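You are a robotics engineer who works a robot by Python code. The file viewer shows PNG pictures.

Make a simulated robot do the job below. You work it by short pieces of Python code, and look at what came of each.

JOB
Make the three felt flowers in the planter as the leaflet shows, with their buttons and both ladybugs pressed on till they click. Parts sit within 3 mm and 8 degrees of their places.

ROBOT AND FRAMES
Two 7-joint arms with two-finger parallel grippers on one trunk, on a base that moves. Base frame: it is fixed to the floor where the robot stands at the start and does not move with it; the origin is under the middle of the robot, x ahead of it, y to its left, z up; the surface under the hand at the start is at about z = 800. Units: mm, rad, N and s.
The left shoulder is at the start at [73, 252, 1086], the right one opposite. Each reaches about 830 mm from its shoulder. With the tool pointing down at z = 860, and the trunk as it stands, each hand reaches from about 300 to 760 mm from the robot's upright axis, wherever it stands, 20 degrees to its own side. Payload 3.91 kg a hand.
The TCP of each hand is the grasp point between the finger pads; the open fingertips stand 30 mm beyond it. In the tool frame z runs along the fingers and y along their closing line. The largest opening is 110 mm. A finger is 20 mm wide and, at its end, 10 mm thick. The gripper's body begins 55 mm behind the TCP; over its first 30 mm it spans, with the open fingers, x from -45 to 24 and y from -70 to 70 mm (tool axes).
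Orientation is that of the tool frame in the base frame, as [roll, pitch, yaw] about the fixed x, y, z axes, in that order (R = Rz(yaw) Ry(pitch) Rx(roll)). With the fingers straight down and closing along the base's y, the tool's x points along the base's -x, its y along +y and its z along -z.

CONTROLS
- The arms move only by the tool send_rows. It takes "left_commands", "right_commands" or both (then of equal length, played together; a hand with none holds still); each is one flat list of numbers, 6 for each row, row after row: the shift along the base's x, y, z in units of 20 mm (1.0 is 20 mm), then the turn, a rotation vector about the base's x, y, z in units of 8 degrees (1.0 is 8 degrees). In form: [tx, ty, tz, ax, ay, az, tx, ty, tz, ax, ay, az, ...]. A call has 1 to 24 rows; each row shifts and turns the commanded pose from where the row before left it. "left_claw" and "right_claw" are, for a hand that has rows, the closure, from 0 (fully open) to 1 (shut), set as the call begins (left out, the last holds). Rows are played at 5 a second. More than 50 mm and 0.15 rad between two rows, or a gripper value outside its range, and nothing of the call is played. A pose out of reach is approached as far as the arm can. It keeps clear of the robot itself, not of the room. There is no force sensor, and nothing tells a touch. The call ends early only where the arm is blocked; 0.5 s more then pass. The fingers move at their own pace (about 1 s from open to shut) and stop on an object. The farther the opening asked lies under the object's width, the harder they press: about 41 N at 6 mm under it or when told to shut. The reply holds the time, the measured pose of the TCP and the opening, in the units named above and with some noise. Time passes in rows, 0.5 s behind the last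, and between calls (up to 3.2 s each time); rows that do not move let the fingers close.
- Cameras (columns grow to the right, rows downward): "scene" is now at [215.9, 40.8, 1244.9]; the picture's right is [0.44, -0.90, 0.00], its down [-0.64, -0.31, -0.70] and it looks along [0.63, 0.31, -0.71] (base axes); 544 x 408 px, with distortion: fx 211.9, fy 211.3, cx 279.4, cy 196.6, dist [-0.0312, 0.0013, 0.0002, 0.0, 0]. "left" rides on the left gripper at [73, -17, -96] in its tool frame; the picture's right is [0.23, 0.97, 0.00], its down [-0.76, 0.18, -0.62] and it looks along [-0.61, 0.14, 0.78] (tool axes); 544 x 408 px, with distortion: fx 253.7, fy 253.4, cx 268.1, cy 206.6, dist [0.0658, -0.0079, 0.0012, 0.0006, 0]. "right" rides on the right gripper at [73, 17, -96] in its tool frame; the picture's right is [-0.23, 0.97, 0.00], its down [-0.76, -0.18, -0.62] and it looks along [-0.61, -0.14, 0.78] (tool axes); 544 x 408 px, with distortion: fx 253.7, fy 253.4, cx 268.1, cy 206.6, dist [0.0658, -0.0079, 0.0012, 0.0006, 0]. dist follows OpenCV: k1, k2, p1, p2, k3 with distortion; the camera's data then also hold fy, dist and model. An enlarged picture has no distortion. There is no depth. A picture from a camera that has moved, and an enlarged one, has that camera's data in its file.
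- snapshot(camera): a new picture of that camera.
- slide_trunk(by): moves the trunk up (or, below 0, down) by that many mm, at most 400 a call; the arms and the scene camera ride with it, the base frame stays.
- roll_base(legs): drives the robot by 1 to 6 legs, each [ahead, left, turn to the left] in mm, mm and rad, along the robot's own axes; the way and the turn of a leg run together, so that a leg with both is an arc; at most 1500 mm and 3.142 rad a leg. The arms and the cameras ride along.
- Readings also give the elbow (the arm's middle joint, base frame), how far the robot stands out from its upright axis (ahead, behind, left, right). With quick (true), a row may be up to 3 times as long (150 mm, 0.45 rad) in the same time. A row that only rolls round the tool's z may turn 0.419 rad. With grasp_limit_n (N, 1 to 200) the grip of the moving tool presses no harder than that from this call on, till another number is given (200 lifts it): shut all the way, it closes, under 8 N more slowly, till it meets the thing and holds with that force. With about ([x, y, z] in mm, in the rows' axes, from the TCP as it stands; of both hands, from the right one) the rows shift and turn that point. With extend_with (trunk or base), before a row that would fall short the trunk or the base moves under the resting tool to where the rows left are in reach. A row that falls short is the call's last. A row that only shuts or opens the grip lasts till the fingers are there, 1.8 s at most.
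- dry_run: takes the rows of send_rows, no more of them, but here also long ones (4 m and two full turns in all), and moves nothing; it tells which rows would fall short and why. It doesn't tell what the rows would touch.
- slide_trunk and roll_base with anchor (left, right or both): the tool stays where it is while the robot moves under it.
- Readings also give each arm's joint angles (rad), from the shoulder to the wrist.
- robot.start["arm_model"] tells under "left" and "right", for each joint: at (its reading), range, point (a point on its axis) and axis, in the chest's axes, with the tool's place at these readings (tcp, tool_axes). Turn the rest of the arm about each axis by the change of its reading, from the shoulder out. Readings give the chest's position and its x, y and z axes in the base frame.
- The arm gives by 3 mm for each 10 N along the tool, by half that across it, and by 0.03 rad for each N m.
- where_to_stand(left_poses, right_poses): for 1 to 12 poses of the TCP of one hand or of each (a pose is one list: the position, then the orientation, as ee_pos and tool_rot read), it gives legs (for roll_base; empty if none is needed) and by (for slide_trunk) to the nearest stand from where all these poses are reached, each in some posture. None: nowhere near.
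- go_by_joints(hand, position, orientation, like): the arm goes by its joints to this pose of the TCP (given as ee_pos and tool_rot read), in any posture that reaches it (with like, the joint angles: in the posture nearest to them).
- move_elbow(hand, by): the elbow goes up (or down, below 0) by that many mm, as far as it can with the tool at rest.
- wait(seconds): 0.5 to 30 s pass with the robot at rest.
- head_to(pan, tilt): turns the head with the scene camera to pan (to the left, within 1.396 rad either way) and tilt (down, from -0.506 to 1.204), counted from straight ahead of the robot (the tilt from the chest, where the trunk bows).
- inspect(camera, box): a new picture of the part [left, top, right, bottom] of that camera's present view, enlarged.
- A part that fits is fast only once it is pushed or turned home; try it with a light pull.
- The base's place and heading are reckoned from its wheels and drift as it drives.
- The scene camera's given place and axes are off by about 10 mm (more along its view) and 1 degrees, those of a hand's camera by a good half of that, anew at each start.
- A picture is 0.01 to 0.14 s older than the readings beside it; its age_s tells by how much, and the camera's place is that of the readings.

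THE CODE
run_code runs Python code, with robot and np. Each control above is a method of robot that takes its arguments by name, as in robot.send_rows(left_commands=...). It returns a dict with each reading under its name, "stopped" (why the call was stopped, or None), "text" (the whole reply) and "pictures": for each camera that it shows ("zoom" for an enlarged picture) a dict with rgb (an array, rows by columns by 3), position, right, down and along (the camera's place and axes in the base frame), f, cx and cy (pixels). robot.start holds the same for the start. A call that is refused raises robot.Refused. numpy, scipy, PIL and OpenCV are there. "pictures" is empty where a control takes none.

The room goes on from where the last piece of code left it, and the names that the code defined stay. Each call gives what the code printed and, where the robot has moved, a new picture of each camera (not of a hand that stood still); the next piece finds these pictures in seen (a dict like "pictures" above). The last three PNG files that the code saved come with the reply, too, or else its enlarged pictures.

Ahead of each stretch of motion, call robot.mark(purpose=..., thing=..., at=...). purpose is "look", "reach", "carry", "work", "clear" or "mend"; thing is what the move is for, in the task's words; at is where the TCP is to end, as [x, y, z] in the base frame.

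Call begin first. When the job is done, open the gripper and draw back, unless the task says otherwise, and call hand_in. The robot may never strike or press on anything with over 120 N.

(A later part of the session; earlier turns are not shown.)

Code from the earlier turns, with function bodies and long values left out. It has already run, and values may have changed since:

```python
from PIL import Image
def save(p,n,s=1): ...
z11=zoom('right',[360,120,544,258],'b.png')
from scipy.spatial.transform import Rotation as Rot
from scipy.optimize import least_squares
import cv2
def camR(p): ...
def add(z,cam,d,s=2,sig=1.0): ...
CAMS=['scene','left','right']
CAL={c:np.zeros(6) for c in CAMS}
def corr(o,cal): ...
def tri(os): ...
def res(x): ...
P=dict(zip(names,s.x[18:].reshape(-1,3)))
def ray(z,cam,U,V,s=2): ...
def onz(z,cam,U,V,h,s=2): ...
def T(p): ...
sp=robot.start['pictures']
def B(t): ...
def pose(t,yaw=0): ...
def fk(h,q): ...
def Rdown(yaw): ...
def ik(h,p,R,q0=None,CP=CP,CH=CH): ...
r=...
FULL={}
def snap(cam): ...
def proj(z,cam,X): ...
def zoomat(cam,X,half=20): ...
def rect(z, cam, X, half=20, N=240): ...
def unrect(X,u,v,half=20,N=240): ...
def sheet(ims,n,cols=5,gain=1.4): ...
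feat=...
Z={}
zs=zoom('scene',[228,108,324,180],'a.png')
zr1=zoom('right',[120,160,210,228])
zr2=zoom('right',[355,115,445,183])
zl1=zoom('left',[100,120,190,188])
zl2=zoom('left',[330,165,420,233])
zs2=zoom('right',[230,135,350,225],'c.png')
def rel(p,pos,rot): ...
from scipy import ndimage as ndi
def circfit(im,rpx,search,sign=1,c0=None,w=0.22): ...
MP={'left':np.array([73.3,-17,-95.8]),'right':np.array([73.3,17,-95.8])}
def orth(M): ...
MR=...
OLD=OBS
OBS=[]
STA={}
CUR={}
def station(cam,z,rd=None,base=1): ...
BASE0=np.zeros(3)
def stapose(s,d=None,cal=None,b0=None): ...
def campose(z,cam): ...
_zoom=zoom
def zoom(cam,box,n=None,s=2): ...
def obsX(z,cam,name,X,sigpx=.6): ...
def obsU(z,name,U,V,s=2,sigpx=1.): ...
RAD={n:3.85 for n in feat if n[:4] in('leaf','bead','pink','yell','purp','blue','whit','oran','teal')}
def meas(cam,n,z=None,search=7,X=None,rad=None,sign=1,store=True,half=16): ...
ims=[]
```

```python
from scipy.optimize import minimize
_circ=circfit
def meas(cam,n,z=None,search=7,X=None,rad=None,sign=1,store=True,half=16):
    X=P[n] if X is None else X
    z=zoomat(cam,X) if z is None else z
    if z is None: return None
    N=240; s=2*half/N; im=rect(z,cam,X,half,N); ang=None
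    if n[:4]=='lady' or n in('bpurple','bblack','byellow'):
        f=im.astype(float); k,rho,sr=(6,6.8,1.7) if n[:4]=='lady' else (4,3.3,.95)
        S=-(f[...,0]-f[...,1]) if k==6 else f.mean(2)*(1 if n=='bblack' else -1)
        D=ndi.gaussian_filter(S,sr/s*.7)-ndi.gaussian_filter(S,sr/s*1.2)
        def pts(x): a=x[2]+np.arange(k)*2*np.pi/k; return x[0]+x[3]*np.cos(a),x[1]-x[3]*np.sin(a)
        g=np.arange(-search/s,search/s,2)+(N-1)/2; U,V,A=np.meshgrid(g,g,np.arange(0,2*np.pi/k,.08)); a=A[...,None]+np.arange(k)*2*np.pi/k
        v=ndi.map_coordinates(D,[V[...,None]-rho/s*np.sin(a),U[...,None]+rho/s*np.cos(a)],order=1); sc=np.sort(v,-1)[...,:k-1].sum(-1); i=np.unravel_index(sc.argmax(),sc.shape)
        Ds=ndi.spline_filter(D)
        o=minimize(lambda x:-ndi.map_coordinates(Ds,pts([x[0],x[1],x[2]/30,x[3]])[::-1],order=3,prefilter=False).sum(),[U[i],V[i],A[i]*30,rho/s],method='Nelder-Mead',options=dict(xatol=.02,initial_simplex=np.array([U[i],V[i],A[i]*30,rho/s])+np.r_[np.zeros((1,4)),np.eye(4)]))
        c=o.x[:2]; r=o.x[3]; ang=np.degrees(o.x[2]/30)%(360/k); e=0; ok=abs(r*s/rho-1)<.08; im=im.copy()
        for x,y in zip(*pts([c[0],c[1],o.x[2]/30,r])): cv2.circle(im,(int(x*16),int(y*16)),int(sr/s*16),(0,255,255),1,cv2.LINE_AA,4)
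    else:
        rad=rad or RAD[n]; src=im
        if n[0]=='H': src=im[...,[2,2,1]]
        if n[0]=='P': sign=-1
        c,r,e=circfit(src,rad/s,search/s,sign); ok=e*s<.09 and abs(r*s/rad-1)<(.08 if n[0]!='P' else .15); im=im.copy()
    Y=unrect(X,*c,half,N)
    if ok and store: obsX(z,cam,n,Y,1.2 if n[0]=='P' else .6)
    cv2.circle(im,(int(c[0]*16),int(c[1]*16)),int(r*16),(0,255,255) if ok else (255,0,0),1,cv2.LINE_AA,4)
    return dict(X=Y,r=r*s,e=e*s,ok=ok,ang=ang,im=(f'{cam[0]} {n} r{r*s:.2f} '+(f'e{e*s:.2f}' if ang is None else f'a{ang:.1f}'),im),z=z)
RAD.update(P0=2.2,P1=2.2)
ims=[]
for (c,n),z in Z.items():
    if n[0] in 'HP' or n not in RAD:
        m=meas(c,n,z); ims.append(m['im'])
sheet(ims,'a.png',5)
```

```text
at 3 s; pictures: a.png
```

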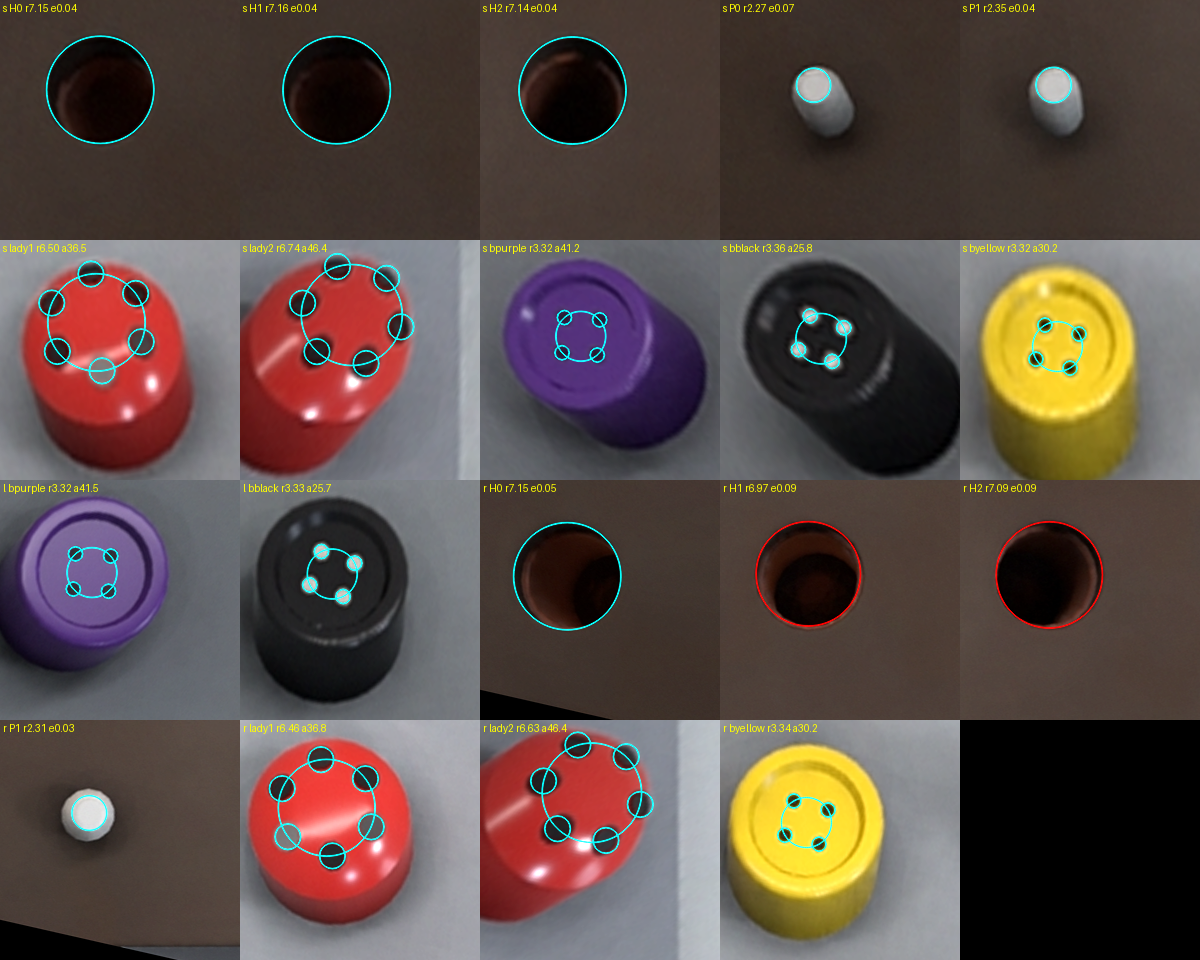

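```python
from scipy.sparse import lil_matrix
for z,c in [(zs,'scene'),(zs2,'right'),(zr1,'right'),(zr2,'right'),(zl1,'left'),(zl2,'left')]: z['sid']=CUR[c]
for n,uv in dict(S0=(88,289),S1=(511,285),S2=(967,280),G0=(119,446),G1=(514,446),G2=(939,447),K0=(130,500),K1=(517,544),K2=(915,588)).items(): obsU(zs,n,*uv)
for n,uv in dict(S2=(194,750),S1=(793,591),G2=(208,575),G1=(753,428),K2=(220,430),K1=(730,333)).items(): obsU(zs2,n,*uv)
z11['sid']='right2'; obsU(z11,'S0',1025,488); obsU(z11,'G0',892,381); obsU(z11,'K0',851,351); obsU(z11,'K2',154,562); obsU(z11,'G2',204,664)
P.update(S1=B((190,-5,915)),S2=B((190,-100,930)),G0=B((188,97,850)),G1=B((190,-5,866)),G2=B((190,-100,880)),K0=B((188,97,830)),K1=B((190,-5,830)),K2=B((190,-100,830)))
FOBS=[]
def fobs(z,cam,u,v,sx,sy,w,sig=2): FOBS.append(dict(cam=cam,xy=np.array([(u-z['cx'])/z['f'],(v-z['cy'])/z['f']]),sx=sx,y=sy*w/2,sig=sig/z['f']))
fobs(zr1,'right',286,77,1,-1,109.9);fobs(zr1,'right',376,241,-1,-1,109.9);fobs(zr2,'right',145,82,1,1,109.9);fobs(zr2,'right',137,292,-1,1,109.9)
fobs(zl1,'left',392,82,1,-1,109.9);fobs(zl1,'left',389,287,-1,-1,109.9,5);fobs(zl2,'left',219,72,1,1,109.9);fobs(zl2,'left',131,227,-1,1,109.9)
GROUPS=[['yellow','blue','purple','pinkl'],['leaf1','leaf2','leaf3'],['pinks','teal','white','orange'],['beadA','beadB','beadC'],['H0','H1','H2','cNL','cFL','cNR','cFR'],['P0','P1'],['lady1','lady2'],['bblack','bpurple','byellow'],['K0','K1','K2']]
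FW=np.array([10.,30.])
def solve(verbose=True,last=None):
    global BASE0,FW
    sids=[s for s in STA if any(o['sid']==s for o in OBS)]
    nm=list(dict.fromkeys(o['name'] for o in OBS)); si={s:i for i,s in enumerate(sids)}; ni={n:i for i,n in enumerate(nm)}
    os_=np.array([si[o['sid']] for o in OBS]); on=np.array([ni[o['name']] for o in OBS]); xy=np.array([o['xy'] for o in OBS]); sg=np.array([o['sig'] for o in OBS])[:,None]
    sc=np.array([CAMS.index(STA[s]['cam']) for s in sids]); p0=np.array([STA[s]['pos'] for s in sids]); R0=np.array([STA[s]['R'] for s in sids]); b0=np.array([STA[s]['base']==0 for s in sids]); sps=np.array([STA[s]['sp'] for s in sids])[:,None]
    X0=np.array([P[n] for n in nm]); ns=len(sids); gs=[[ni[n] for n in g if n in ni] for g in GROUPS]
    def f(x):
        cal=x[:18].reshape(3,6); b=x[18:21]; fw=x[21:23]; d=x[23:23+6*ns].reshape(-1,6); X=x[23+6*ns:].reshape(-1,3)
        pos=p0+d[:,:3]; R=Rot.from_rotvec(d[:,3:]/300).as_matrix()@R0; Rb=Rot.from_rotvec([0,0,b[2]/300]).as_matrix()
        pos[b0]=pos[b0]@Rb.T+np.r_[b[:2],0]; R[b0]=Rb@R[b0]; Rc=Rot.from_rotvec(cal[:,3:]/300).as_matrix()
        pos=pos+np.einsum('nij,nj->ni',R,cal[sc,:3]); R=R@Rc[sc]
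        q=np.einsum('nji,nj->ni',R[os_],X[on]-pos[os_]); e=(q[:,:2]/q[:,2:]-xy)/sg; n2=(e*e).sum(1,keepdims=True)
        r=[(e/(1+n2/9)**.25).ravel(),(d[:,:3]/sps).ravel(),(d[:,3:]/300/.0012).ravel(),(cal/np.array([[6,6,14,3,3,3],[3.3,3.3,7,1.7,1.7,1.7],[3.3,3.3,7,1.7,1.7,1.7]])).ravel(),b/np.array([8,8,5]),(fw-[10,30])/[1,.4],((X-X0)/50).ravel()]
        for g in gs:
            if len(g)>1: r.append((X[g,2]-X[g,2].mean())/.12)
        for o in FOBS:
            i=CAMS.index(o['cam']); h=o['cam']; q=Rc[i].T@(MR[h].T@(np.array([o['sx']*fw[0],o['y'],fw[1]])-MP[h])-cal[i,:3]); r.append((q[:2]/q[2]-o['xy'])/o['sig'])
        return np.concatenate(r)
    k=np.array([1,1,1,300,300,300.])
    x=np.r_[np.array([CAL[c]*k for c in CAMS]).ravel(),BASE0*[1,1,300],FW,np.array([STA[s]['d']*k for s in sids]).ravel(),X0.ravel()]
    for it in range(8):
        r0=f(x); J=np.empty((len(r0),len(x)))
        for j in range(len(x)):
            y=x.copy(); y[j]+=1e-4; J[:,j]=(f(y)-r0)/1e-4
        Hs=J.T@J; dx=-np.linalg.solve(Hs,J.T@r0); x=x+dx
        if np.abs(dx).max()<.02: break
    sd=np.sqrt(np.diag(np.linalg.inv(Hs))); r0=f(x)
    for i,c in enumerate(CAMS): CAL[c]=x[6*i:6*i+6]/k
    BASE0=x[18:21]/[1,1,300]; FW=x[21:23]
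    for s in sids: STA[s]['d']=x[23+6*si[s]:29+6*si[s]]/k
    for n in nm: P[n]=x[23+6*ns+3*ni[n]:26+6*ns+3*ni[n]].copy(); SD[n]=sd[23+6*ns+3*ni[n]:26+6*ns+3*ni[n]]
    e=np.hypot(*r0[:2*len(OBS)].reshape(-1,2).T)
    print('solve rms %.2f'%np.sqrt((e**2).mean()/2),'outliers',[(OBS[i]['sid'],OBS[i]['name'],round(e[i],1)) for i in np.where(e>3)[0] if last is None or OBS[i]['sid'] in sids[-last:]])
    if verbose:
        for i,c in enumerate(CAMS): print(c,CAL[c][:3],np.degrees(CAL[c][3:]),'sd',sd[6*i:6*i+3],np.degrees(sd[6*i+3:6*i+6]/300))
        print('base',BASE0*[1,1,1000],'finger',FW,'res',r0[-2*len(FOBS):])
        for s in sids[-(last or 99):]: print(s,STA[s]['d']*[1,1,1,1000,1000,1000])
SD={}
solve()
th=np.arctan2(P['H2'][0]-P['H0'][0],P['H0'][1]-P['H2'][1]); print(np.degrees(th))
for n in SD: print(n,P[n],T(P[n]),SD[n])
```

```text
solve rms 3.20 outliers [('scene3', 'leaf2', np.float64(3.3)), ('scene3', 'leaf3', np.float64(4.7)), ('scene3', 'pinkl', np.float64(5.6)), ('scene3', 'purple', np.float64(4.6)), ('scene3', 'orange', np.float64(4.7)), ('scene3', 'teal', np.float64(4.0)), ('left4', 'leaf1', np.float64(10.3)), ('left4', 'beadA', np.float64(10.5)), ('left4', 'beadB', np.float64(9.5)), ('left4', 'beadC', np.float64(10.0)), ('left4', 'yellow', np.float64(9.1)), ('left4', 'white', np.float64(8.0)), ('left4', 'pinks', np.float64(12.1)), ('right5', 'leaf1', np.float64(8.6)), ('right5', 'leaf2', np.float64(9.0)), ('right5', 'leaf3', np.float64(10.0)), ('right5', 'pinkl', np.float64(12.0)), ('right5', 'yellow', np.float64(9.1)), ('right5', 'blue', np.float64(8.7)), ('right5', 'teal', np.float64(8.9)), ('scene3', 'H2', np.float64(3.7)), ('scene3', 'lady1', np.float64(4.8)), ('scene3', 'lady2', np.float64(5.5)), ('left4', 'bpurple', np.float64(10.6)), ('left4', 'bblack',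 np.float64(8.1)), ('right5', 'H0', np.float64(9.2)), ('right5', 'P1', np.float64(6.9)), ('right5', 'lady1', np.float64(9.0)), ('right5', 'lady2', np.float64(9.0)), ('right5', 'byellow', np.float64(7.4)), ('scene3', 'S1', np.float64(4.8)), ('scene3', 'G1', np.float64(4.5)), ('scene3', 'K1', np.float64(4.8)), ('right5', 'S2', np.float64(3.9)), ('right5', 'S1', np.float64(6.7)), ('right5', 'G1', np.float64(6.5)), ('right5', 'K2', np.float64(3.4)), ('right5', 'K1', np.float64(7.1))]
scene [ 13.64  -3.15 -23.57] [-1.03  0.35 -0.28] sd [0.98 1.27 0.89] [0.14 0.1  0.08]
left [-0.88 -0.2   1.72] [-0.1   0.45 -0.21] sd [0.33 0.49 0.41] [0.16 0.11 0.08]
right [-1.8   0.85  7.67] [-0.13  0.3  -0.17] sd [0.28 0.46 0.39] [0.16 0.1  0.07]
base [-0.17 -0.88 -0.8 ] finger [ 9.69 29.99] res [-0.01  0.27  0.29  1.06 -0.19 -0.07 -0.22 -0.99 -0.14 -0.36  0.79 -1.66 -0.11  0.15  0.05  0.88]
scene0 [-0.24  0.64  0.26  0.39 -0.35  0.09]
left1 [ 0.24 -0.34 -0.03 -0.7  -0.12  0.49]
right2 [-0.12  0.02  0.13  0.45 -0.12  0.17]
scene3 [ 0.19 -0.84 -0.18 -0.54  0.6  -0.05]
left4 [-0.03  0.24  0.03  0.37 -0.02  0.47]
right5 [-0.1   0.2  -0.13  0.38  0.22 -0.74]
11.191900593708684
white [581.62 699.44 814.14] [112.06 430.68 814.14] [1.11 1.17 1.15]
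yellow [612.04 564.48 815.56] [115.71 292.38 815.56] [1.04 0.86 1.17]
blue [635.52 474.7  815.55] [121.31 199.75 815.55] [1.06 0.75 1.17]
pinks [472.59 446.82 814.13] [-43.93 204.02 814.13] [0.8  0.64 1.14]
beadA [482.01 544.37 822.3 ] [-15.75 297.9  822.3 ] [0.85 0.73 1.23]
beadB [450.25 660.51 822.3 ] [-24.37 417.99 822.3 ] [0.86 0.95 1.24]
beadC [405.4  664.77 822.31] [-67.54 430.87 822.31] [0.83 0.94 1.24]
cNL [479.92 377.63 844.42] [-50.17 134.73 844.42] [0.78 0.68 1.07]
cFL [562.11 393.56 844.46] [ 33.55 134.41 844.46] [0.92 0.69 1.07]
leaf1 [669.14 387.11 814.09] [137.29 107.3  814.09] [1.13 0.71 1.24]
leaf2 [681.42 197.37 814.09] [112.51 -81.21 814.09] [1.22 0.76 1.25]
H0 [538.09 341.88 844.49] [ -0.05  88.37 844.49] [0.82 0.69 1.08]
H1 [555.29 255.2  844.47] [  0.     0.   844.47] [0.89 0.7  1.08]
H2 [572.44 168.27 844.5 ] [ -0.05 -88.61 844.5 ] [0.94 0.76 1.08]
cFR [614.53 129.04 844.46] [  33.63 -135.26  844.46] [1.04 0.81 1.08]
cNR [531.6  112.19 844.46] [ -51.   -135.69  844.46] [0.92 0.84 1.08]
teal [786.81  96.19 814.14] [ 196.26 -200.93  814.14] [1.76 1.01 1.15]
purple [789.08   1.6  815.56] [ 180.13 -294.15  815.56] [1.79 1.23 1.17]
leaf3 [691.77  20.98 814.1 ] [  88.43 -256.25  814.1 ] [1.34 1.11 1.25]
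pinkl [612.66 -92.3  815.55] [ -11.17 -352.03  815.55] [1.21 1.36 1.17]
orange [835.79 -85.33 814.14] [ 209.07 -388.5   814.14] [2.19 1.59 1.15]
P0 [514.88 291.96 853.93] [-32.5   43.9  853.93] [1.22 1.1  2.27]
P1 [532.18 205.8  853.93] [-32.26 -43.97 853.93] [1.09 0.82 2.26]
lady1 [686.29 298.41 813.6 ] [136.9   16.96 813.6 ] [1.82 1.11 2.6 ]
lady2 [ 827.48 -136.66  813.6 ] [ 190.96 -437.24  813.6 ] [2.95 2.39 2.6 ]
bpurple [514.65 495.31 815.97] [  6.74 243.43 815.97] [0.86 0.75 1.2 ]
bblack [641.54 634.34 815.98] [158.2  355.19 815.98] [1.21 1.1  1.21]
byellow [750.98 249.72 815.97] [190.9  -43.36 815.97] [1.48 0.77 1.21]
S0 [727.01 392.6  888.88] [195.13 101.45 888.88] [2.41 1.9  2.3 ]
S1 [749.54 291.49 902.07] [197.6   -2.11 902.07] [3.58 1.8  3.75]
S2 [769.07 194.92 915.82] [ 198.01 -100.63  915.82] [2.72 0.95 2.63]
G0 [726.89 392.81 840.13] [195.05 101.69 840.13] [2.74 2.14 2.91]
G1 [747.82 291.1  854.56] [195.84  -2.16 854.56] [3.6  1.8  4.19]
G2 [770.81 196.32 864.91] [199.99 -99.6  864.91] [1.68 0.76 1.71]
K0 [727.71 393.44 821.8 ] [195.98 102.14 821.8 ] [1.82 1.32 1.93]
K1 [746.08 290.06 821.8 ] [193.94  -2.83 821.8 ] [1.9  1.48 1.93]
K2 [766.85 195.7  821.79] [195.99 -99.43 821.79] [1.88 0.84 1.93]
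at 3 s; pictures: none, as the robot has not moved
```

```python
def solve(verbose=True,last=None):
    global BASE0,FW
    used={o['sid'] for o in OBS}; sids=[s for s in STA if s in used]
    nm=list(dict.fromkeys(o['name'] for o in OBS)); si={s:i for i,s in enumerate(sids)}; ni={n:i for i,n in enumerate(nm)}
    os_=np.array([si[o['sid']] for o in OBS]); on=np.array([ni[o['name']] for o in OBS]); xy=np.array([o['xy'] for o in OBS]); sg=np.array([o['sig'] for o in OBS])[:,None]
    sc=np.array([CAMS.index(STA[s]['cam']) for s in sids]); p0=np.array([STA[s]['pos'] for s in sids]); R0=np.array([STA[s]['R'] for s in sids]); b0=np.array([STA[s]['base']==0 for s in sids]); sps=np.array([STA[s]['sp'] for s in sids])[:,None]
    X0=np.array([P[n] for n in nm]); ns=len(sids); gs=[[ni[n] for n in g if n in ni] for g in GROUPS]; no=len(OBS)
    Fc=np.array([CAMS.index(o['cam']) for o in FOBS]); FM=np.array([MR[o['cam']] for o in FOBS]); FP=np.array([MP[o['cam']] for o in FOBS]); Fsx=np.array([o['sx'] for o in FOBS]); Fy=np.array([o['y'] for o in FOBS]); Fxy=np.array([o['xy'] for o in FOBS]); Fs=np.array([o['sig'] for o in FOBS])[:,None]
    def f(x):
        cal=x[:18].reshape(3,6); b=x[18:21]; fw=x[21:23]; d=x[23:23+6*ns].reshape(-1,6); X=x[23+6*ns:].reshape(-1,3)
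        pos=p0+d[:,:3]; R=Rot.from_rotvec(d[:,3:]/300).as_matrix()@R0; Rb=Rot.from_rotvec([0,0,b[2]/300]).as_matrix()
        pos[b0]=pos[b0]@Rb.T+np.r_[b[:2],0]; R[b0]=Rb@R[b0]; Rc=Rot.from_rotvec(cal[:,3:]/300).as_matrix()
        pos=pos+np.einsum('nij,nj->ni',R,cal[sc,:3]); R=R@Rc[sc]
        q=np.einsum('nji,nj->ni',R[os_],X[on]-pos[os_]); e=(q[:,:2]/q[:,2:]-xy)/sg
        r=[e.ravel(),(d[:,:3]/sps).ravel(),(d[:,3:]/300/.0012).ravel(),(cal/np.array([[6,6,14,3,3,3],[3.3,3.3,7,1.7,1.7,1.7],[3.3,3.3,7,1.7,1.7,1.7]])).ravel(),b/np.array([8,8,5]),(fw-[10,30])/[1,.4],((X-X0)/50).ravel()]
        for g in gs:
            if len(g)>1: r.append((X[g,2]-X[g,2].mean())/.12)
        q=np.einsum('nji,nj->ni',Rc[Fc],np.einsum('nji,nj->ni',FM,np.c_[Fsx*fw[0],Fy,Fy*0+fw[1]]-FP)-cal[Fc,:3]); r.append(((q[:,:2]/q[:,2:]-Fxy)/Fs).ravel())
        return np.concatenate(r)
    k=np.array([1,1,1,300,300,300.])
    x=np.r_[np.array([CAL[c]*k for c in CAMS]).ravel(),BASE0*[1,1,300],FW,np.array([STA[s]['d']*k for s in sids]).ravel(),X0.ravel()]
    for it in range(12):
        r0=f(x)
        if it<3 or it==6:
            J=np.empty((len(r0),len(x)))
            for j in range(len(x)):
                y=x.copy(); y[j]+=1e-4; J[:,j]=(f(y)-r0)/1e-4
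        w=np.ones(len(r0))
        if it>1: w[:2*no]=np.repeat(1/(1+(r0[:2*no].reshape(-1,2)**2).sum(1)/9),2)
        Hs=J.T@(J*w[:,None]); dx=-np.linalg.solve(Hs,J.T@(w*r0)); x=x+dx
        if it>2 and np.abs(dx).max()<.02: break
    sd=np.sqrt(np.diag(np.linalg.inv(Hs))); r0=f(x)
    for i,c in enumerate(CAMS): CAL[c]=x[6*i:6*i+6]/k
    BASE0=x[18:21]/[1,1,300]; FW=x[21:23]
    for s in sids: STA[s]['d']=x[23+6*si[s]:29+6*si[s]]/k
    for n in nm: P[n]=x[23+6*ns+3*ni[n]:26+6*ns+3*ni[n]].copy(); SD[n]=sd[23+6*ns+3*ni[n]:26+6*ns+3*ni[n]]
    e=np.hypot(*r0[:2*no].reshape(-1,2).T)
    print('solve rms %.2f'%np.sqrt((e**2).mean()/2),'outliers',[(OBS[i]['sid'],OBS[i]['name'],float(round(e[i],1))) for i in np.where(e>3)[0] if last is None or OBS[i]['sid'] in sids[-last:]])
    if verbose:
        for i,c in enumerate(CAMS): print(c,CAL[c][:3],np.degrees(CAL[c][3:]),'sd',sd[6*i:6*i+3],np.degrees(sd[6*i+3:6*i+6]/300))
        print('base',BASE0*[1,1,1000],'finger',FW,'res',r0[-2*len(FOBS):])
    for s in sids[-(last or 99):]: print(s,STA[s]['d']*[1,1,1,1000,1000,1000])
solve()
th=np.arctan2(P['H2'][0]-P['H0'][0],P['H0'][1]-P['H2'][1]); print(np.degrees(th))
for n in SD: print(n,P[n],T(P[n]),SD[n])
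```

```text
solve rms 0.38 outliers []
scene [ 12.83  -4.56 -23.76] [-1.09  0.42 -0.27] sd [0.85 1.01 0.82] [0.1  0.09 0.08]
left [-0.72 -0.02  1.69] [-0.03  0.39 -0.19] sd [0.29 0.43 0.4 ] [0.13 0.1  0.07]
right [-1.35  0.73  7.71] [-0.16  0.14 -0.19] sd [0.23 0.39 0.38] [0.12 0.08 0.06]
base [2.36 0.46 1.28] finger [ 9.69 29.99] res [-0.1   0.34  0.31  1.04 -0.19 -0.14 -0.07 -0.93 -0.11 -0.21  0.83 -1.61 -0.24 -0.01  0.04  0.82]
scene0 [-0.51  0.1   0.11  0.01  0.22 -0.11]
left1 [ 0.46 -0.16  0.08 -0.26 -0.55  0.63]
right2 [-0.18  0.1   0.33  1.15 -0.21  0.53]
scene3 [ 0.55 -0.32 -0.09 -0.22  0.01  0.12]
left4 [-0.31  0.11  0.05 -0.01  0.4   0.22]
right5 [ 0.02  0.05 -0.47 -0.49  0.18 -1.23]
11.323097238000345
white [583.71 702.29 813.41] [113.03 431.09 813.41] [0.88 0.88 0.96]
yellow [614.47 567.42 814.47] [116.71 292.82 814.47] [0.82 0.64 0.96]
blue [638.04 477.46 814.45] [122.16 199.98 814.45] [0.84 0.57 0.96]
pinks [474.68 449.36 813.41] [-43.54 204.5  813.41] [0.63 0.51 0.95]
beadA [483.89 547.1  821.51] [-15.32 298.53 821.51] [0.64 0.55 0.95]
beadB [452.   663.49 821.51] [-23.74 418.92 821.51] [0.66 0.72 0.96]
beadC [407.04 667.76 821.52] [-66.98 431.93 821.52] [0.64 0.72 0.96]
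cNL [481.91 379.95 844.24] [-50.08 135.02 844.24] [0.66 0.58 0.95]
cFL [564.11 395.97 844.28] [ 33.67 134.59 844.28] [0.78 0.57 0.95]
leaf1 [671.53 389.66 813.36] [137.75 107.31 813.36] [0.88 0.53 1.02]
leaf2 [684.13 199.87 813.37] [112.85 -81.26 813.37] [0.94 0.58 1.02]
H0 [540.12 343.93 844.32] [ -0.07  88.28 844.32] [0.64 0.48 0.95]
H1 [557.53 257.39 844.3 ] [  0.    0.  844.3] [0.72 0.53 0.95]
H2 [574.85 170.52 844.32] [ -0.07 -88.58 844.32] [0.77 0.6  0.95]
cFR [617.   131.34 844.28] [  33.56 -135.28  844.28] [0.88 0.67 0.96]
cNR [534.07 114.41 844.29] [ -51.07 -135.59  844.29] [0.79 0.72 0.96]
teal [789.98  98.64 813.41] [ 196.76 -201.3   813.41] [1.32 0.81 0.96]
purple [792.95   3.81 814.46] [ 181.05 -294.87  814.46] [1.4  1.02 0.97]
leaf3 [695.05  23.22 813.37] [  88.87 -256.61  813.37] [1.04 0.9  1.02]
pinkl [616.24 -90.65 814.45] [ -10.76 -352.79  814.45] [0.97 1.12 0.96]
orange [839.58 -83.34 813.41] [ 209.66 -389.48  813.41] [1.67 1.28 0.96]
P0 [517.08 294.14 852.37] [-32.45  43.97 852.37] [0.9  0.77 1.43]
P1 [534.38 207.56 852.37] [-32.48 -44.32 852.37] [0.68 0.54 1.42]
lady1 [687.63 300.4  816.82] [136.01  16.62 816.82] [0.91 0.53 1.15]
lady2 [ 829.54 -133.63  816.81] [ 189.95 -436.82  816.81] [1.52 1.46 1.15]
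bpurple [516.57 497.89 815.11] [  7.06 243.86 815.11] [0.65 0.53 0.94]
bblack [643.94 637.1  815.14] [159.29 355.35 815.14] [0.95 0.76 0.95]
byellow [753.57 251.21 815.12] [191.02 -44.55 815.12] [1.12 0.58 0.95]
S0 [727.47 393.25 890.23] [193.31  99.85 890.23] [2.32 1.88 2.19]
S1 [746.04 294.47 905.36] [192.12  -0.66 905.36] [1.78 0.76 1.93]
S2 [764.67 196.26 920.14] [ 191.1  -100.62  920.14] [1.72 0.65 1.68]
G0 [727.34 393.42 841.65] [193.21 100.04 841.65] [2.79 2.25 2.97]
G1 [744.89 294.15 859.01] [190.93  -0.74 859.01] [1.79 0.77 2.13]
G2 [765.7  196.08 871.58] [ 192.08 -100.99  871.58] [1.46 0.66 1.48]
K0 [725.74 391.95 826.16] [191.36  98.91 826.16] [1.44 1.03 1.45]
K1 [745.19 294.21 826.16] [191.24  -0.74 826.16] [1.32 0.66 1.45]
K2 [764.51 196.18 826.16] [ 190.94 -100.66  826.16] [1.42 0.69 1.45]
at 3 s; pictures: none, as the robot has not moved
```

```python
EX=np.array([np.cos(th),np.sin(th),0]); EY=np.array([-np.sin(th),np.cos(th),0])
def grid(im,half,step=5):
    im=im.copy(); N=im.shape[0]; s=2*half/N
    for k in np.arange(-(half//step)*step,half+.1,step):
        u=int(round((N-1)/2+k/s))
        for v in np.arange(-(half//step)*step,half+.1,step): cv2.drawMarker(im,(u,int(round((N-1)/2+v/s))),(0,255,255) if k or v else (255,0,255),cv2.MARKER_CROSS,5 if k or v else 11,1)
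    return im
ims=[]
for c,n in [('scene','byellow'),('scene','lady1'),('scene','beadA'),('right','lady2'),('scene','bblack'),('right','lady1')]:
    X=P[n].copy(); X[2]=805; ims.append((c+n,grid(rect(Z[c,n],c,X,15,390),15)))
sheet(ims,'a.png',3)
ims=[]
for n in ['leaf1','leaf2','leaf3','pinkl','yellow','purple','white','orange','pinks']:
    z=zoomat('scene',P[n],40); Z['big',n]=z; ims.append((n,grid(rect(z,'scene',P[n],38,380),38,10)))
sheet(ims,'b.png',3)
```

```text
at 3 s; pictures: a.png, b.png
```

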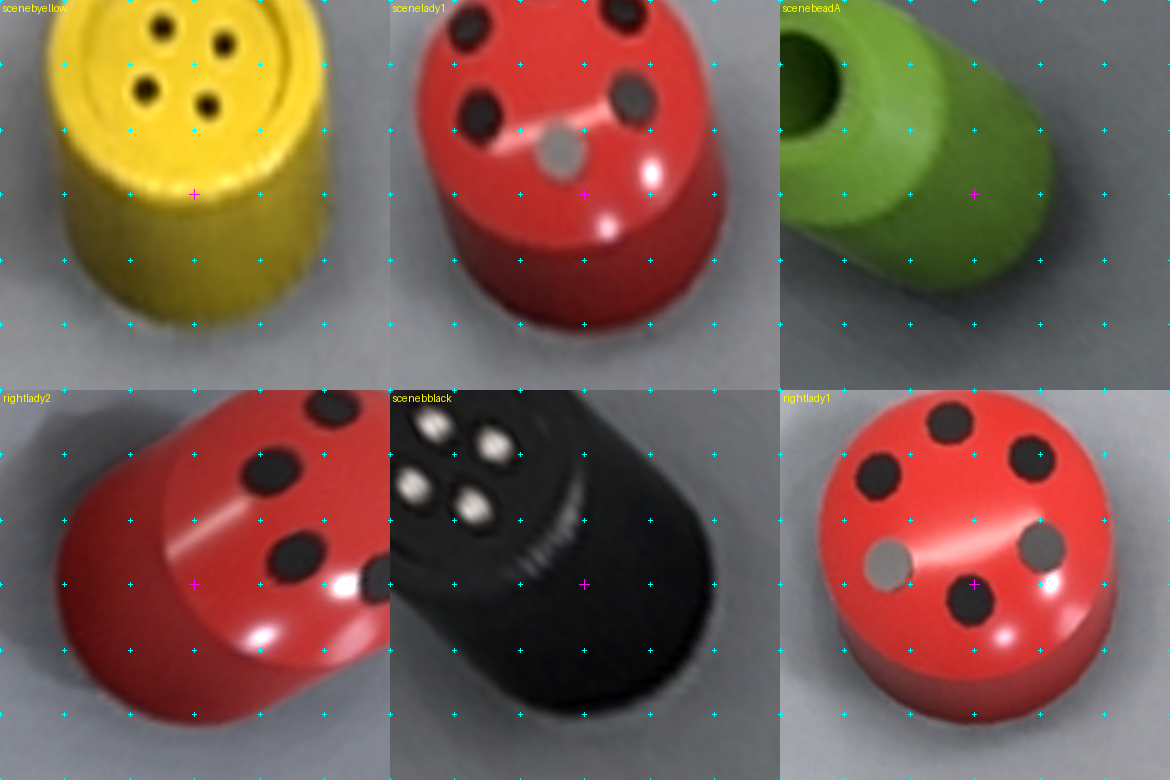

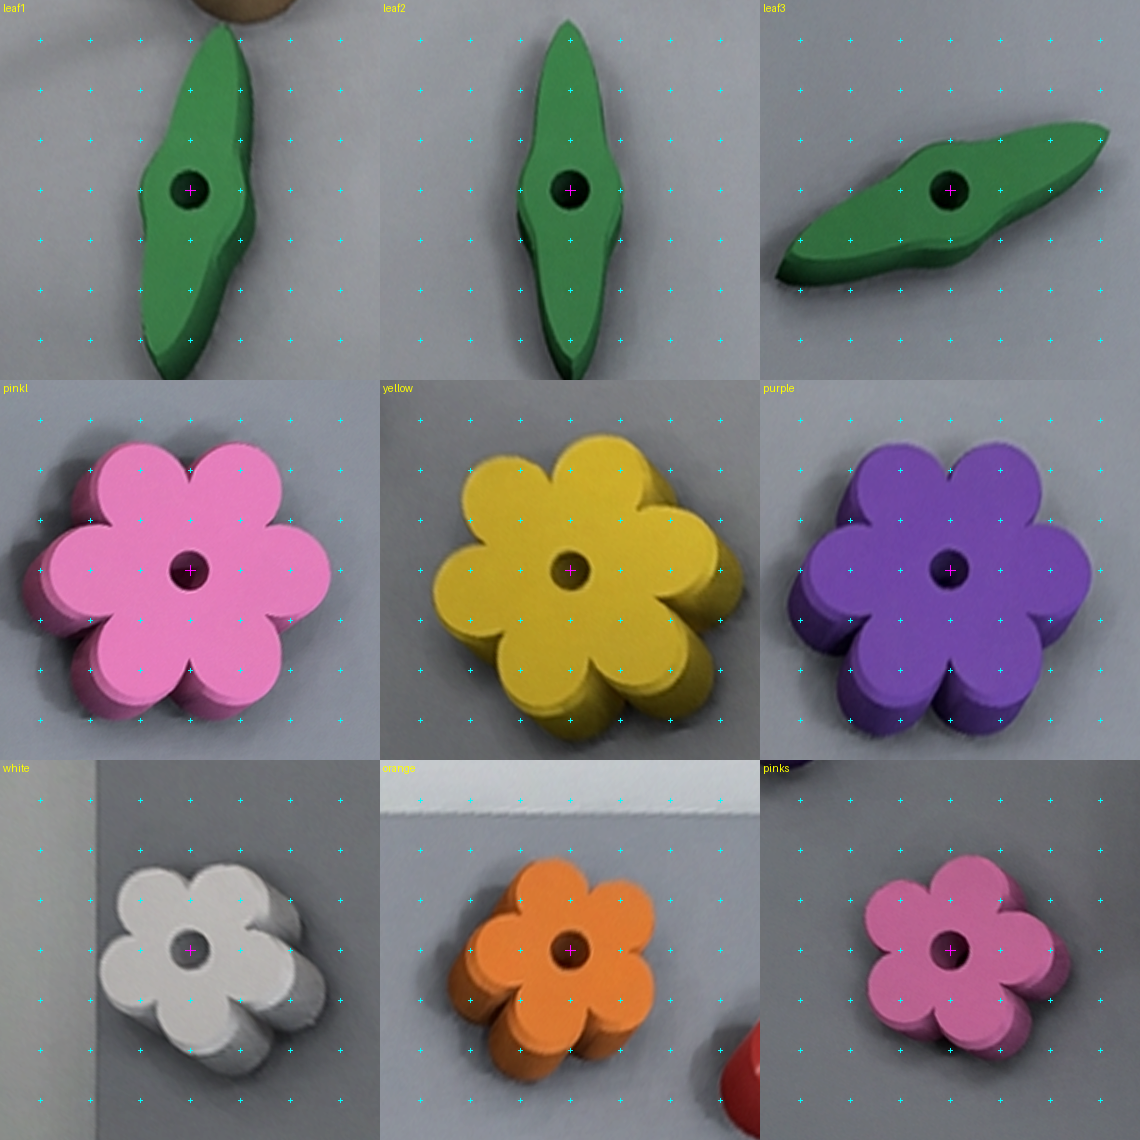

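```python
MAT=805.0
def Rt(psi): return Rdown(th+np.radians(psi))
CMD={'left':[np.array([433.0,633.9,1078.0]),Rdown(.197)],'right':[np.array([584.8,227.7,1115.2]),Rdown(.198)]}
RD={}
def path(h,wps,v=38,w=.125,rad=25,acc=16,vend=None):
    # wps: list of (pos,R or None); corners are rounded, the pace eases in and out
    p0,R0=CMD[h]; pts=[p0]+[np.array(a[0],float) for a in wps]; Rs=[R0]
    for a in wps: Rs.append(Rs[-1] if a[1] is None else a[1])
    D=[];rv=[]; base=np.zeros(3)
    for i in range(len(wps)):
        d=Rot.from_matrix(Rs[i+1]@Rs[i].T).as_rotvec(); L=max(np.linalg.norm(pts[i+1]-pts[i]),np.linalg.norm(d)*v/w,1e-3); n=max(2,int(L/.5))
        for t in np.arange(n)/n: D.append(np.r_[pts[i]+t*(pts[i+1]-pts[i]),(base+t*d)*v/w])
        base=base+d
    D.append(np.r_[pts[-1],base*v/w]); D=np.array(D)
    k=min(int(rad/.5),len(D)-2)
    if len(wps)>1 and k>2:
        E=np.r_[2*D[0]-D[k:0:-1],D,2*D[-1]-D[-2:-k-2:-1]]; ker=np.bartlett(2*k+1); ker/=ker.sum()
        D=np.array([np.convolve(E[:,j],ker,'valid') for j in range(6)]).T
    ds=np.maximum(np.linalg.norm(np.diff(D[:,:3],axis=0),axis=1),np.linalg.norm(np.diff(D[:,3:],axis=0),axis=1)); s=np.r_[0,np.cumsum(ds)]; L=s[-1]
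    sm=(s[1:]+s[:-1])/2; dec=acc if vend is None else vend
    vel=np.minimum(v,np.minimum(np.sqrt(2*acc*sm+4),np.sqrt(2*dec*(L-sm)+4))); t=np.r_[0,np.cumsum(ds/vel)]; n=max(1,int(np.ceil(t[-1])))
    tt=np.linspace(0,t[-1],n+1); Q=np.array([np.interp(tt,t,D[:,j]) for j in range(6)]).T
    rows=[]; Rp=R0
    for i in range(1,n+1):
        R=Rs[-1] if i==n else Rot.from_rotvec(Q[i,3:]*w/v).as_matrix()@R0
        rows.append(np.r_[(Q[i,:3]-Q[i-1,:3])/20,Rot.from_matrix(R@Rp.T).as_rotvec()/np.radians(8)]); Rp=R
    return np.array(rows)
def dry(h,wps,**k):
    rows=path(h,wps,**k); r=robot.dry_run(**{h+'_commands':[float(x) for x in rows[:24].ravel()]}); print(len(rows),r['text'])
def play(rowsd,claws={},**kw):
    n=max(len(r) for r in rowsd.values()); rowsd={h:np.r_[r,np.zeros((n-len(r),6))] for h,r in rowsd.items()}
    for i in range(0,n,24):
        a=dict(kw)
        for h,r in rowsd.items():
            a[h+'_commands']=[float(x) for x in r[i:i+24].ravel()]
            if h in claws and claws[h] is not None: a[h+'_claw']=float(claws[h])
        res=robot.send_rows(**a); RD.clear(); RD.update(res)
        for h,r in rowsd.items():
            for x in r[i:i+24]: CMD[h]=[CMD[h][0]+20*x[:3],Rot.from_rotvec(x[3:]*np.radians(8)).as_matrix()@CMD[h][1]]
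        if res['stopped']: print('STOPPED',res['stopped'],res['text']); raise RuntimeError('stopped')
    for h in rowsd: report(h)
    return res
def report(h):
    e=np.array(RD[h+'_ee_pos'])-CMD[h][0]; dr=Rot.from_matrix(Rot.from_euler('xyz',RD[h+'_tool_rot']).as_matrix()@CMD[h][1].T).as_rotvec()
    print(f"t {RD['t']} {h} T",T(RD[h+'_ee_pos']),'err',e,'mrad',dr*1000,'grip',RD[h+'_grip_width'],'q',np.array(RD[h+'_joint angles']),'elb',T(RD[h+'_elbow']))
def claw(w): return 1-w/110
def up(p,dz): return np.array(p,float)+[0,0,dz]
def at(p,z): return np.array([p[0],p[1],z],float)
print(T(CMD['left'][0]),T(CMD['right'][0]),T([138.8,98.4,0]))
dry('right',[(at(P['lady2'],900),Rt(10))])
dry('left',[(at(P['lady1'],960),Rt(-12))])
dry('left',[(at(P['H2'],960),Rt(0))])
```

```text
[ -48.18  393.63 1078.  ] [  20.91  -34.47 1115.2 ] [-441.79  -73.68    0.  ]
15 every row is in reach
14 left hand would fall short: row 11, 12, 13, 14 (row 11: joint 2 at its end (1 is at the shoulder); short by 11.0 mm and 0.0 rad; another posture of the arm reaches the last pose; with extend_with the robot looks for a place from which the rows are in reach)
16 left hand would fall short: row 11, 12, 13, 14, 15, 16 (row 11: the arm would meet the other arm; short by 21.0 mm and 0.0 rad; the last pose is in reach with the trunk moved by 100.0 mm; with extend_with the robot looks for a place from which the rows are in reach)
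at 3 s; pictures: scene
```

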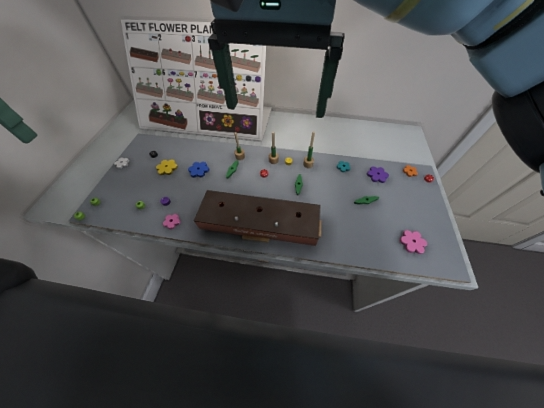

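```python
def look(h,names,n='a.png',verbose=False,rd=None,search=4,cols=6,slv=True):
    F=snap(h); station(h,F,(rd or RD) if h!='scene' else None); F['sid']=CUR[h]; ims=[]; out={}
    for nm in names:
        if h!='scene':
            u=proj(F,h,P[nm])[0]
            if not(8<u[0]<536 and 8<u[1]<275): continue
        m=meas(h,nm,search=search)
        if m is None: continue
        out[nm]=m; ims.append((m['im'][0],cv2.resize(m['im'][1],(200,200),interpolation=cv2.INTER_AREA)))
    if ims: sheet(ims,n,cols)
    if slv: solve(verbose,last=1)
    return out
robot.mark(purpose='reach',thing='ladybug',at=[float(x) for x in at(P['lady2'],837.5)])
play({'right':path('right',[(at(P['lady2'],895),Rt(10))],v=42)},{'right':claw(33)})
o=look('right',['lady2','orange','purple','leaf3','pinkl'],verbose=True)
print(T(P['lady2']),o['lady2']['ang'])
```

```text
t 6.1 right T [ 191.75 -436.23  895.1 ] err [1.66 0.93 0.1 ] mrad [-0.03 -4.31  0.43] grip 32.6 q [ 2.13  0.74 -1.62  1.14 -1.54  1.55 -2.91] elb [-105.91 -526.75 1092.1 ]
solve rms 0.39 outliers []
scene [ 12.66  -5.   -23.33] [-1.08  0.39 -0.29] sd [0.81 0.96 0.75] [0.09 0.08 0.06]
left [-0.65 -0.01  1.64] [-0.04  0.36 -0.22] sd [0.28 0.41 0.4 ] [0.12 0.09 0.06]
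right [-1.42  0.71  7.71] [-0.17  0.17 -0.21] sd [0.21 0.35 0.38] [0.1  0.07 0.06]
base [2.84 0.7  1.58] finger [ 9.69 29.99] res [-0.19  0.22  0.18  0.93 -0.15  0.05 -0.11 -0.78  0.1  -0.35  0.9  -1.7  -0.27  0.09  0.    0.87]
right6 [-0.09 -0.21 -0.31 -0.48  0.18  0.08]
[ 189.84 -435.66  817.79] 46.54498405205927
at 6 s; pictures: scene, right, a.png
```

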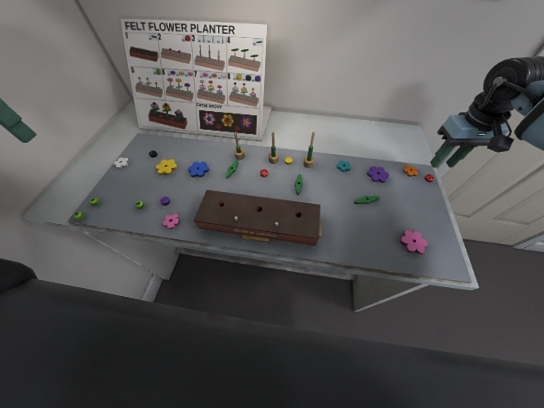

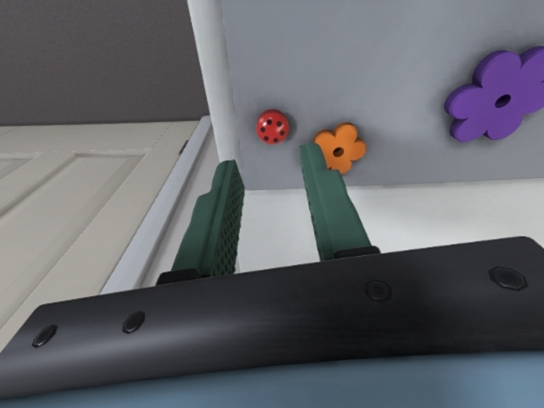

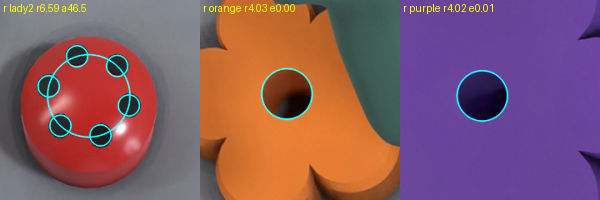

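```python
def tool(h,sid=None):
    s=STA[sid or CUR[h]]; R=Rot.from_rotvec(s['d'][3:]).as_matrix()@s['R']; Rtool=R@MR[h].T
    return s['pos']+s['d'][:3]-Rtool@MP[h],Rtool
def t2w(h,x): p,R=tool(h); return p+np.array(x,float)@R.T
def w2t(h,X): p,R=tool(h); return (np.array(X,float)-p)@R
def overlay(z,cam,pts,n=None,s=2,gain=1.5,col=(0,255,255)):
    im=np.array(Image.fromarray(np.clip(z['rgb']*gain,0,255).astype(np.uint8)).resize((z['rgb'].shape[1]*s,z['rgb'].shape[0]*s),Image.LANCZOS))
    for u in proj(z,cam,np.array(pts)): cv2.circle(im,tuple(int(v) for v in ((u+.5)*s-.5)*16),20,col,-1,cv2.LINE_AA,4)
    if n: save(im,n)
    return im
zf=zoom('right',[215,135,335,225]); w=32.6
overlay(zf,'right',t2w('right',[[sx*FW[0],sy*w/2,FW[1]] for sx in(1,-1) for sy in (1,-1)]),'a.png',gain=2)
print(T(tool('right')[0]),w2t('right',P['lady2']),SD['lady2'],T(P['orange']))
```

```text
[ 191.28 -437.41  894.37] [ 1.37  2.06 76.57] [0.61 0.5  0.81] [ 209.66 -388.39  814.42]
at 6 s; pictures: a.png
```

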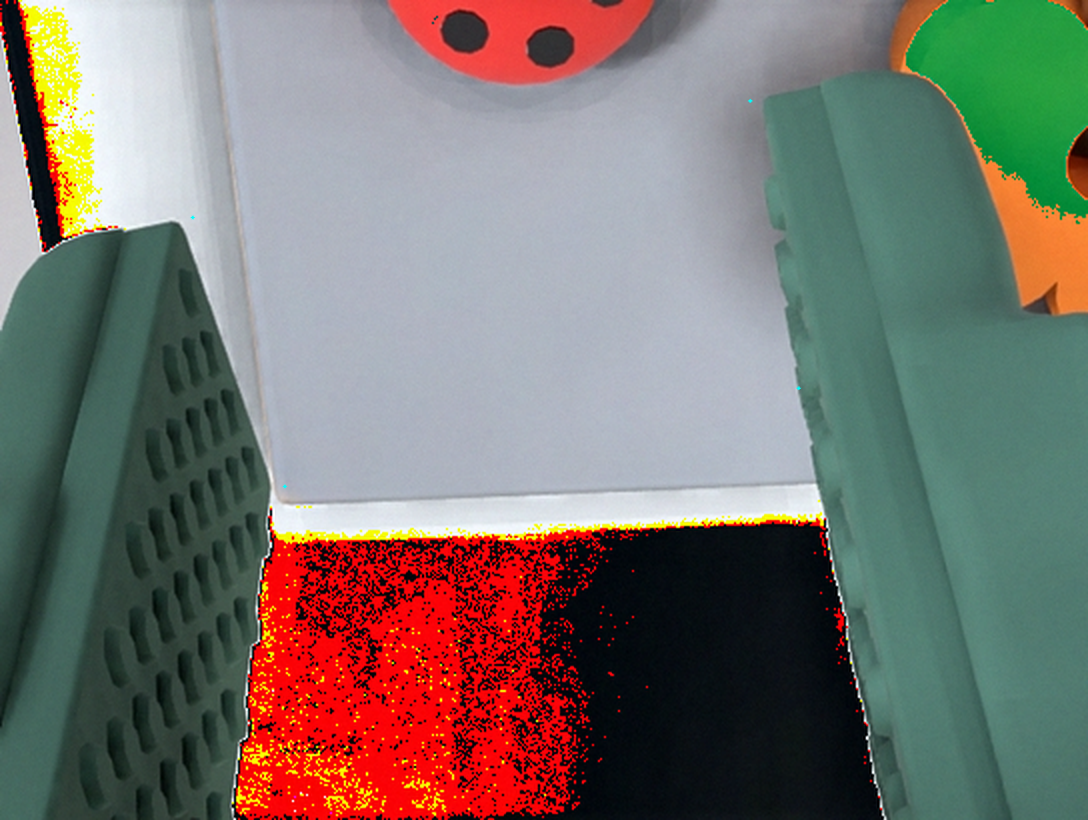

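```python
def overlay(z,cam,pts,n=None,s=2,gain=1.4,col=(0,255,255)):
    im=np.array(Image.fromarray(np.clip(z['rgb']*float(gain),0,255).astype(np.uint8)).resize((z['rgb'].shape[1]*s,z['rgb'].shape[0]*s),Image.LANCZOS))
    for u in proj(z,cam,np.array(pts)): cv2.circle(im,tuple(int(v) for v in ((u+.5)*s-.5)*16),24,col,-1,cv2.LINE_AA,4)
    if n: save(im,n)
    return im
for U,V,sx,sy in [(179,221,1,-1),(271,487,-1,-1),(763,98,1,1)]: fobs(zf,'right',(U+.5)/2-.5,(V+.5)/2-.5,sx,sy,32.8,1.5)
for o_ in FOBS: o_['y0']=o_['y']
for off in [0,.4,.7,1.0,.75]:
    for o_ in FOBS: o_['y']=o_['y0']+np.sign(o_['y0'])*off
    print('off',off); solve(True,last=1); print(P['H1'],w2t('right',P['lady2']))
```

```text
off 0
solve rms 0.38 outliers []
scene [ 12.82  -4.95 -23.04] [-1.08  0.37 -0.3 ] sd [0.81 0.96 0.74] [0.09 0.07 0.06]
left [-0.71  0.04  1.7 ] [-0.02  0.39 -0.22] sd [0.28 0.41 0.4 ] [0.12 0.09 0.06]
right [-1.34  0.65  8.08] [-0.17  0.19 -0.22] sd [0.19 0.35 0.37] [0.1  0.07 0.06]
base [2.86 0.64 1.58] finger [ 9.65 29.99] res [-1.47  0.45 -1.1   1.03  0.18  0.12  0.16 -0.85  0.01 -0.32  0.85 -1.82 -0.28  0.25  0.14  0.74  3.1  -1.02  3.15 -0.2  -4.1   0.82]
right6 [-0.06 -0.18 -0.3  -0.45  0.15  0.09]
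[557.61 257.81 845.04] [ 1.19  2.13 76.86]
off 0.4
solve rms 0.38 outliers []
scene [ 12.57  -5.13 -24.08] [-1.08  0.38 -0.3 ] sd [0.81 0.96 0.74] [0.09 0.07 0.06]
left [-0.72  0.14  0.66] [-0.03  0.39 -0.22] sd [0.29 0.41 0.4 ] [0.12 0.09 0.06]
right [-1.37  0.8   6.94] [-0.18  0.18 -0.22] sd [0.19 0.35 0.38] [0.1  0.07 0.06]
base [2.88 0.65 1.53] finger [ 9.72 30.  ] res [-0.98  0.4  -0.64  0.95  0.01  0.14  0.03 -0.87 -0.01 -0.32  0.85 -1.79 -0.26  0.22  0.12  0.75  1.84 -0.73  1.99  0.01 -2.37  0.47]
right6 [-0.07 -0.16 -0.27 -0.4   0.15  0.09]
[557.09 257.75 846.03] [ 1.76  2.21 75.86]
off 0.7
solve rms 0.38 outliers []
scene [ 12.37  -5.28 -24.87] [-1.08  0.39 -0.3 ] sd [0.81 0.96 0.74] [0.09 0.07 0.06]
left [-0.72  0.21 -0.12] [-0.04  0.39 -0.22] sd [0.29 0.41 0.4 ] [0.12 0.09 0.06]
right [-1.39  0.91  6.09] [-0.18  0.17 -0.22] sd [0.19 0.35 0.38] [0.1  0.07 0.06]
base [2.89 0.66 1.49] finger [ 9.78 30.01] res [-0.61  0.36 -0.3   0.88 -0.12  0.16 -0.08 -0.88 -0.02 -0.32  0.85 -1.78 -0.25  0.2   0.11  0.76  0.92 -0.51  1.14  0.17 -1.1   0.21]
right6 [-0.07 -0.14 -0.25 -0.37  0.14  0.1 ]
[556.7  257.7  846.79] [ 2.19  2.28 75.09]
off 1.0
solve rms 0.38 outliers []
scene [ 12.18  -5.42 -25.65] [-1.07  0.4  -0.3 ] sd [0.81 0.96 0.74] [0.09 0.07 0.06]
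left [-0.72  0.28 -0.91] [-0.05  0.39 -0.22] sd [0.29 0.41 0.4 ] [0.12 0.09 0.06]
right [-1.4   1.03  5.23] [-0.19  0.16 -0.21] sd [0.2  0.35 0.38] [0.1  0.07 0.06]
base [2.91 0.66 1.45] finger [ 9.84 30.02] res [-0.24  0.32  0.04  0.82 -0.26  0.18 -0.19 -0.9  -0.03 -0.32  0.84 -1.76 -0.24  0.18  0.09  0.77  0.   -0.3   0.3   0.32  0.16 -0.05]
right6 [-0.07 -0.12 -0.23 -0.33  0.14  0.1 ]
[556.31 257.65 847.54] [ 2.63  2.34 74.33]
off 0.75
solve rms 0.38 outliers []
scene [ 12.34  -5.31 -25.  ] [-1.07  0.39 -0.3 ] sd [0.81 0.96 0.74] [0.09 0.07 0.06]
left [-0.72  0.22 -0.26] [-0.04  0.39 -0.22] sd [0.29 0.41 0.4 ] [0.12 0.09 0.06]
right [-1.39  0.93  5.94] [-0.18  0.17 -0.22] sd [0.19 0.35 0.38] [0.1  0.07 0.06]
base [2.9  0.66 1.48] finger [ 9.79 30.01] res [-0.55  0.36 -0.24  0.87 -0.15  0.16 -0.1  -0.89 -0.02 -0.32  0.85 -1.77 -0.25  0.2   0.1   0.76  0.76 -0.48  1.    0.19 -0.89  0.17]
right6 [-0.07 -0.14 -0.25 -0.36  0.14  0.1 ]
[556.63 257.69 846.92] [ 2.27  2.29 74.96]
at 6 s; pictures: none, as the robot has not moved
```

```python
OFF=.95
for o_ in FOBS: o_['y']=o_['y0']+np.sign(o_['y0'])*OFF
solve(False,last=1)
def mat(): return P['H1'][2]-39.05
print(mat(),P['lady2'][2]-11.75)
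def bias(h): return tool(h)[0]+tool(h)[1][:,2]*30-(CMD[h][0]+CMD[h][1][:,2]*30)   # where the fingertips really are against the aim
print(bias('right'))
g=at(P['lady2'],mat()+32.3)-bias('right')
robot.mark(purpose='reach',thing='ladybug',at=[float(x) for x in g])
play({'right':path('right',[(g,None)],v=22,acc=10,vend=6)})
o=look('right',['lady2','orange','purple'],verbose=True)
print(w2t('right',P['lady2']),'tip height',tool('right')[0][2]-30-mat())
zf=zoomat('right',P['lady2'],30); save(zf,'b.png',2)
```

```text
solve rms 0.38 outliers []
right6 [-0.07 -0.13 -0.24 -0.34  0.14  0.1 ]
808.3687783513127 808.223233147441
[ 1.53  0.18 -0.56]
t 7.4 right T [ 188.4  -433.39  841.6 ] err [-0.27  2.08  0.37] mrad [-0.96 -4.67  0.43] grip 32.6 q [ 2.04  0.73 -1.63  1.15 -1.58  1.46 -2.9 ] elb [-103.48 -525.06 1065.4 ]
solve rms 0.39 outliers []
scene [ 12.14  -5.58 -25.35] [-1.09  0.38 -0.29] sd [0.81 0.95 0.74] [0.09 0.07 0.06]
left [-0.67  0.34 -0.8 ] [-0.02  0.37 -0.21] sd [0.29 0.41 0.4 ] [0.12 0.09 0.06]
right [-1.43  1.13  5.41] [-0.14  0.18 -0.21] sd [0.19 0.34 0.38] [0.09 0.07 0.06]
base [3.01 0.77 1.55] finger [ 9.83 30.02] res [-0.33  0.38 -0.07  0.92 -0.26  0.12 -0.17 -0.93  0.06 -0.27  0.88 -1.76 -0.28  0.14  0.11  0.73  0.17 -0.33  0.43  0.33 -0.03 -0.03]
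right7 [ 0.62 -0.61 -0.2  -0.53 -0.33 -0.55]
[ 0.24 -0.48 21.42] tip height 2.9511732655957985
at 7 s; pictures: scene, right, a.png, b.png
```

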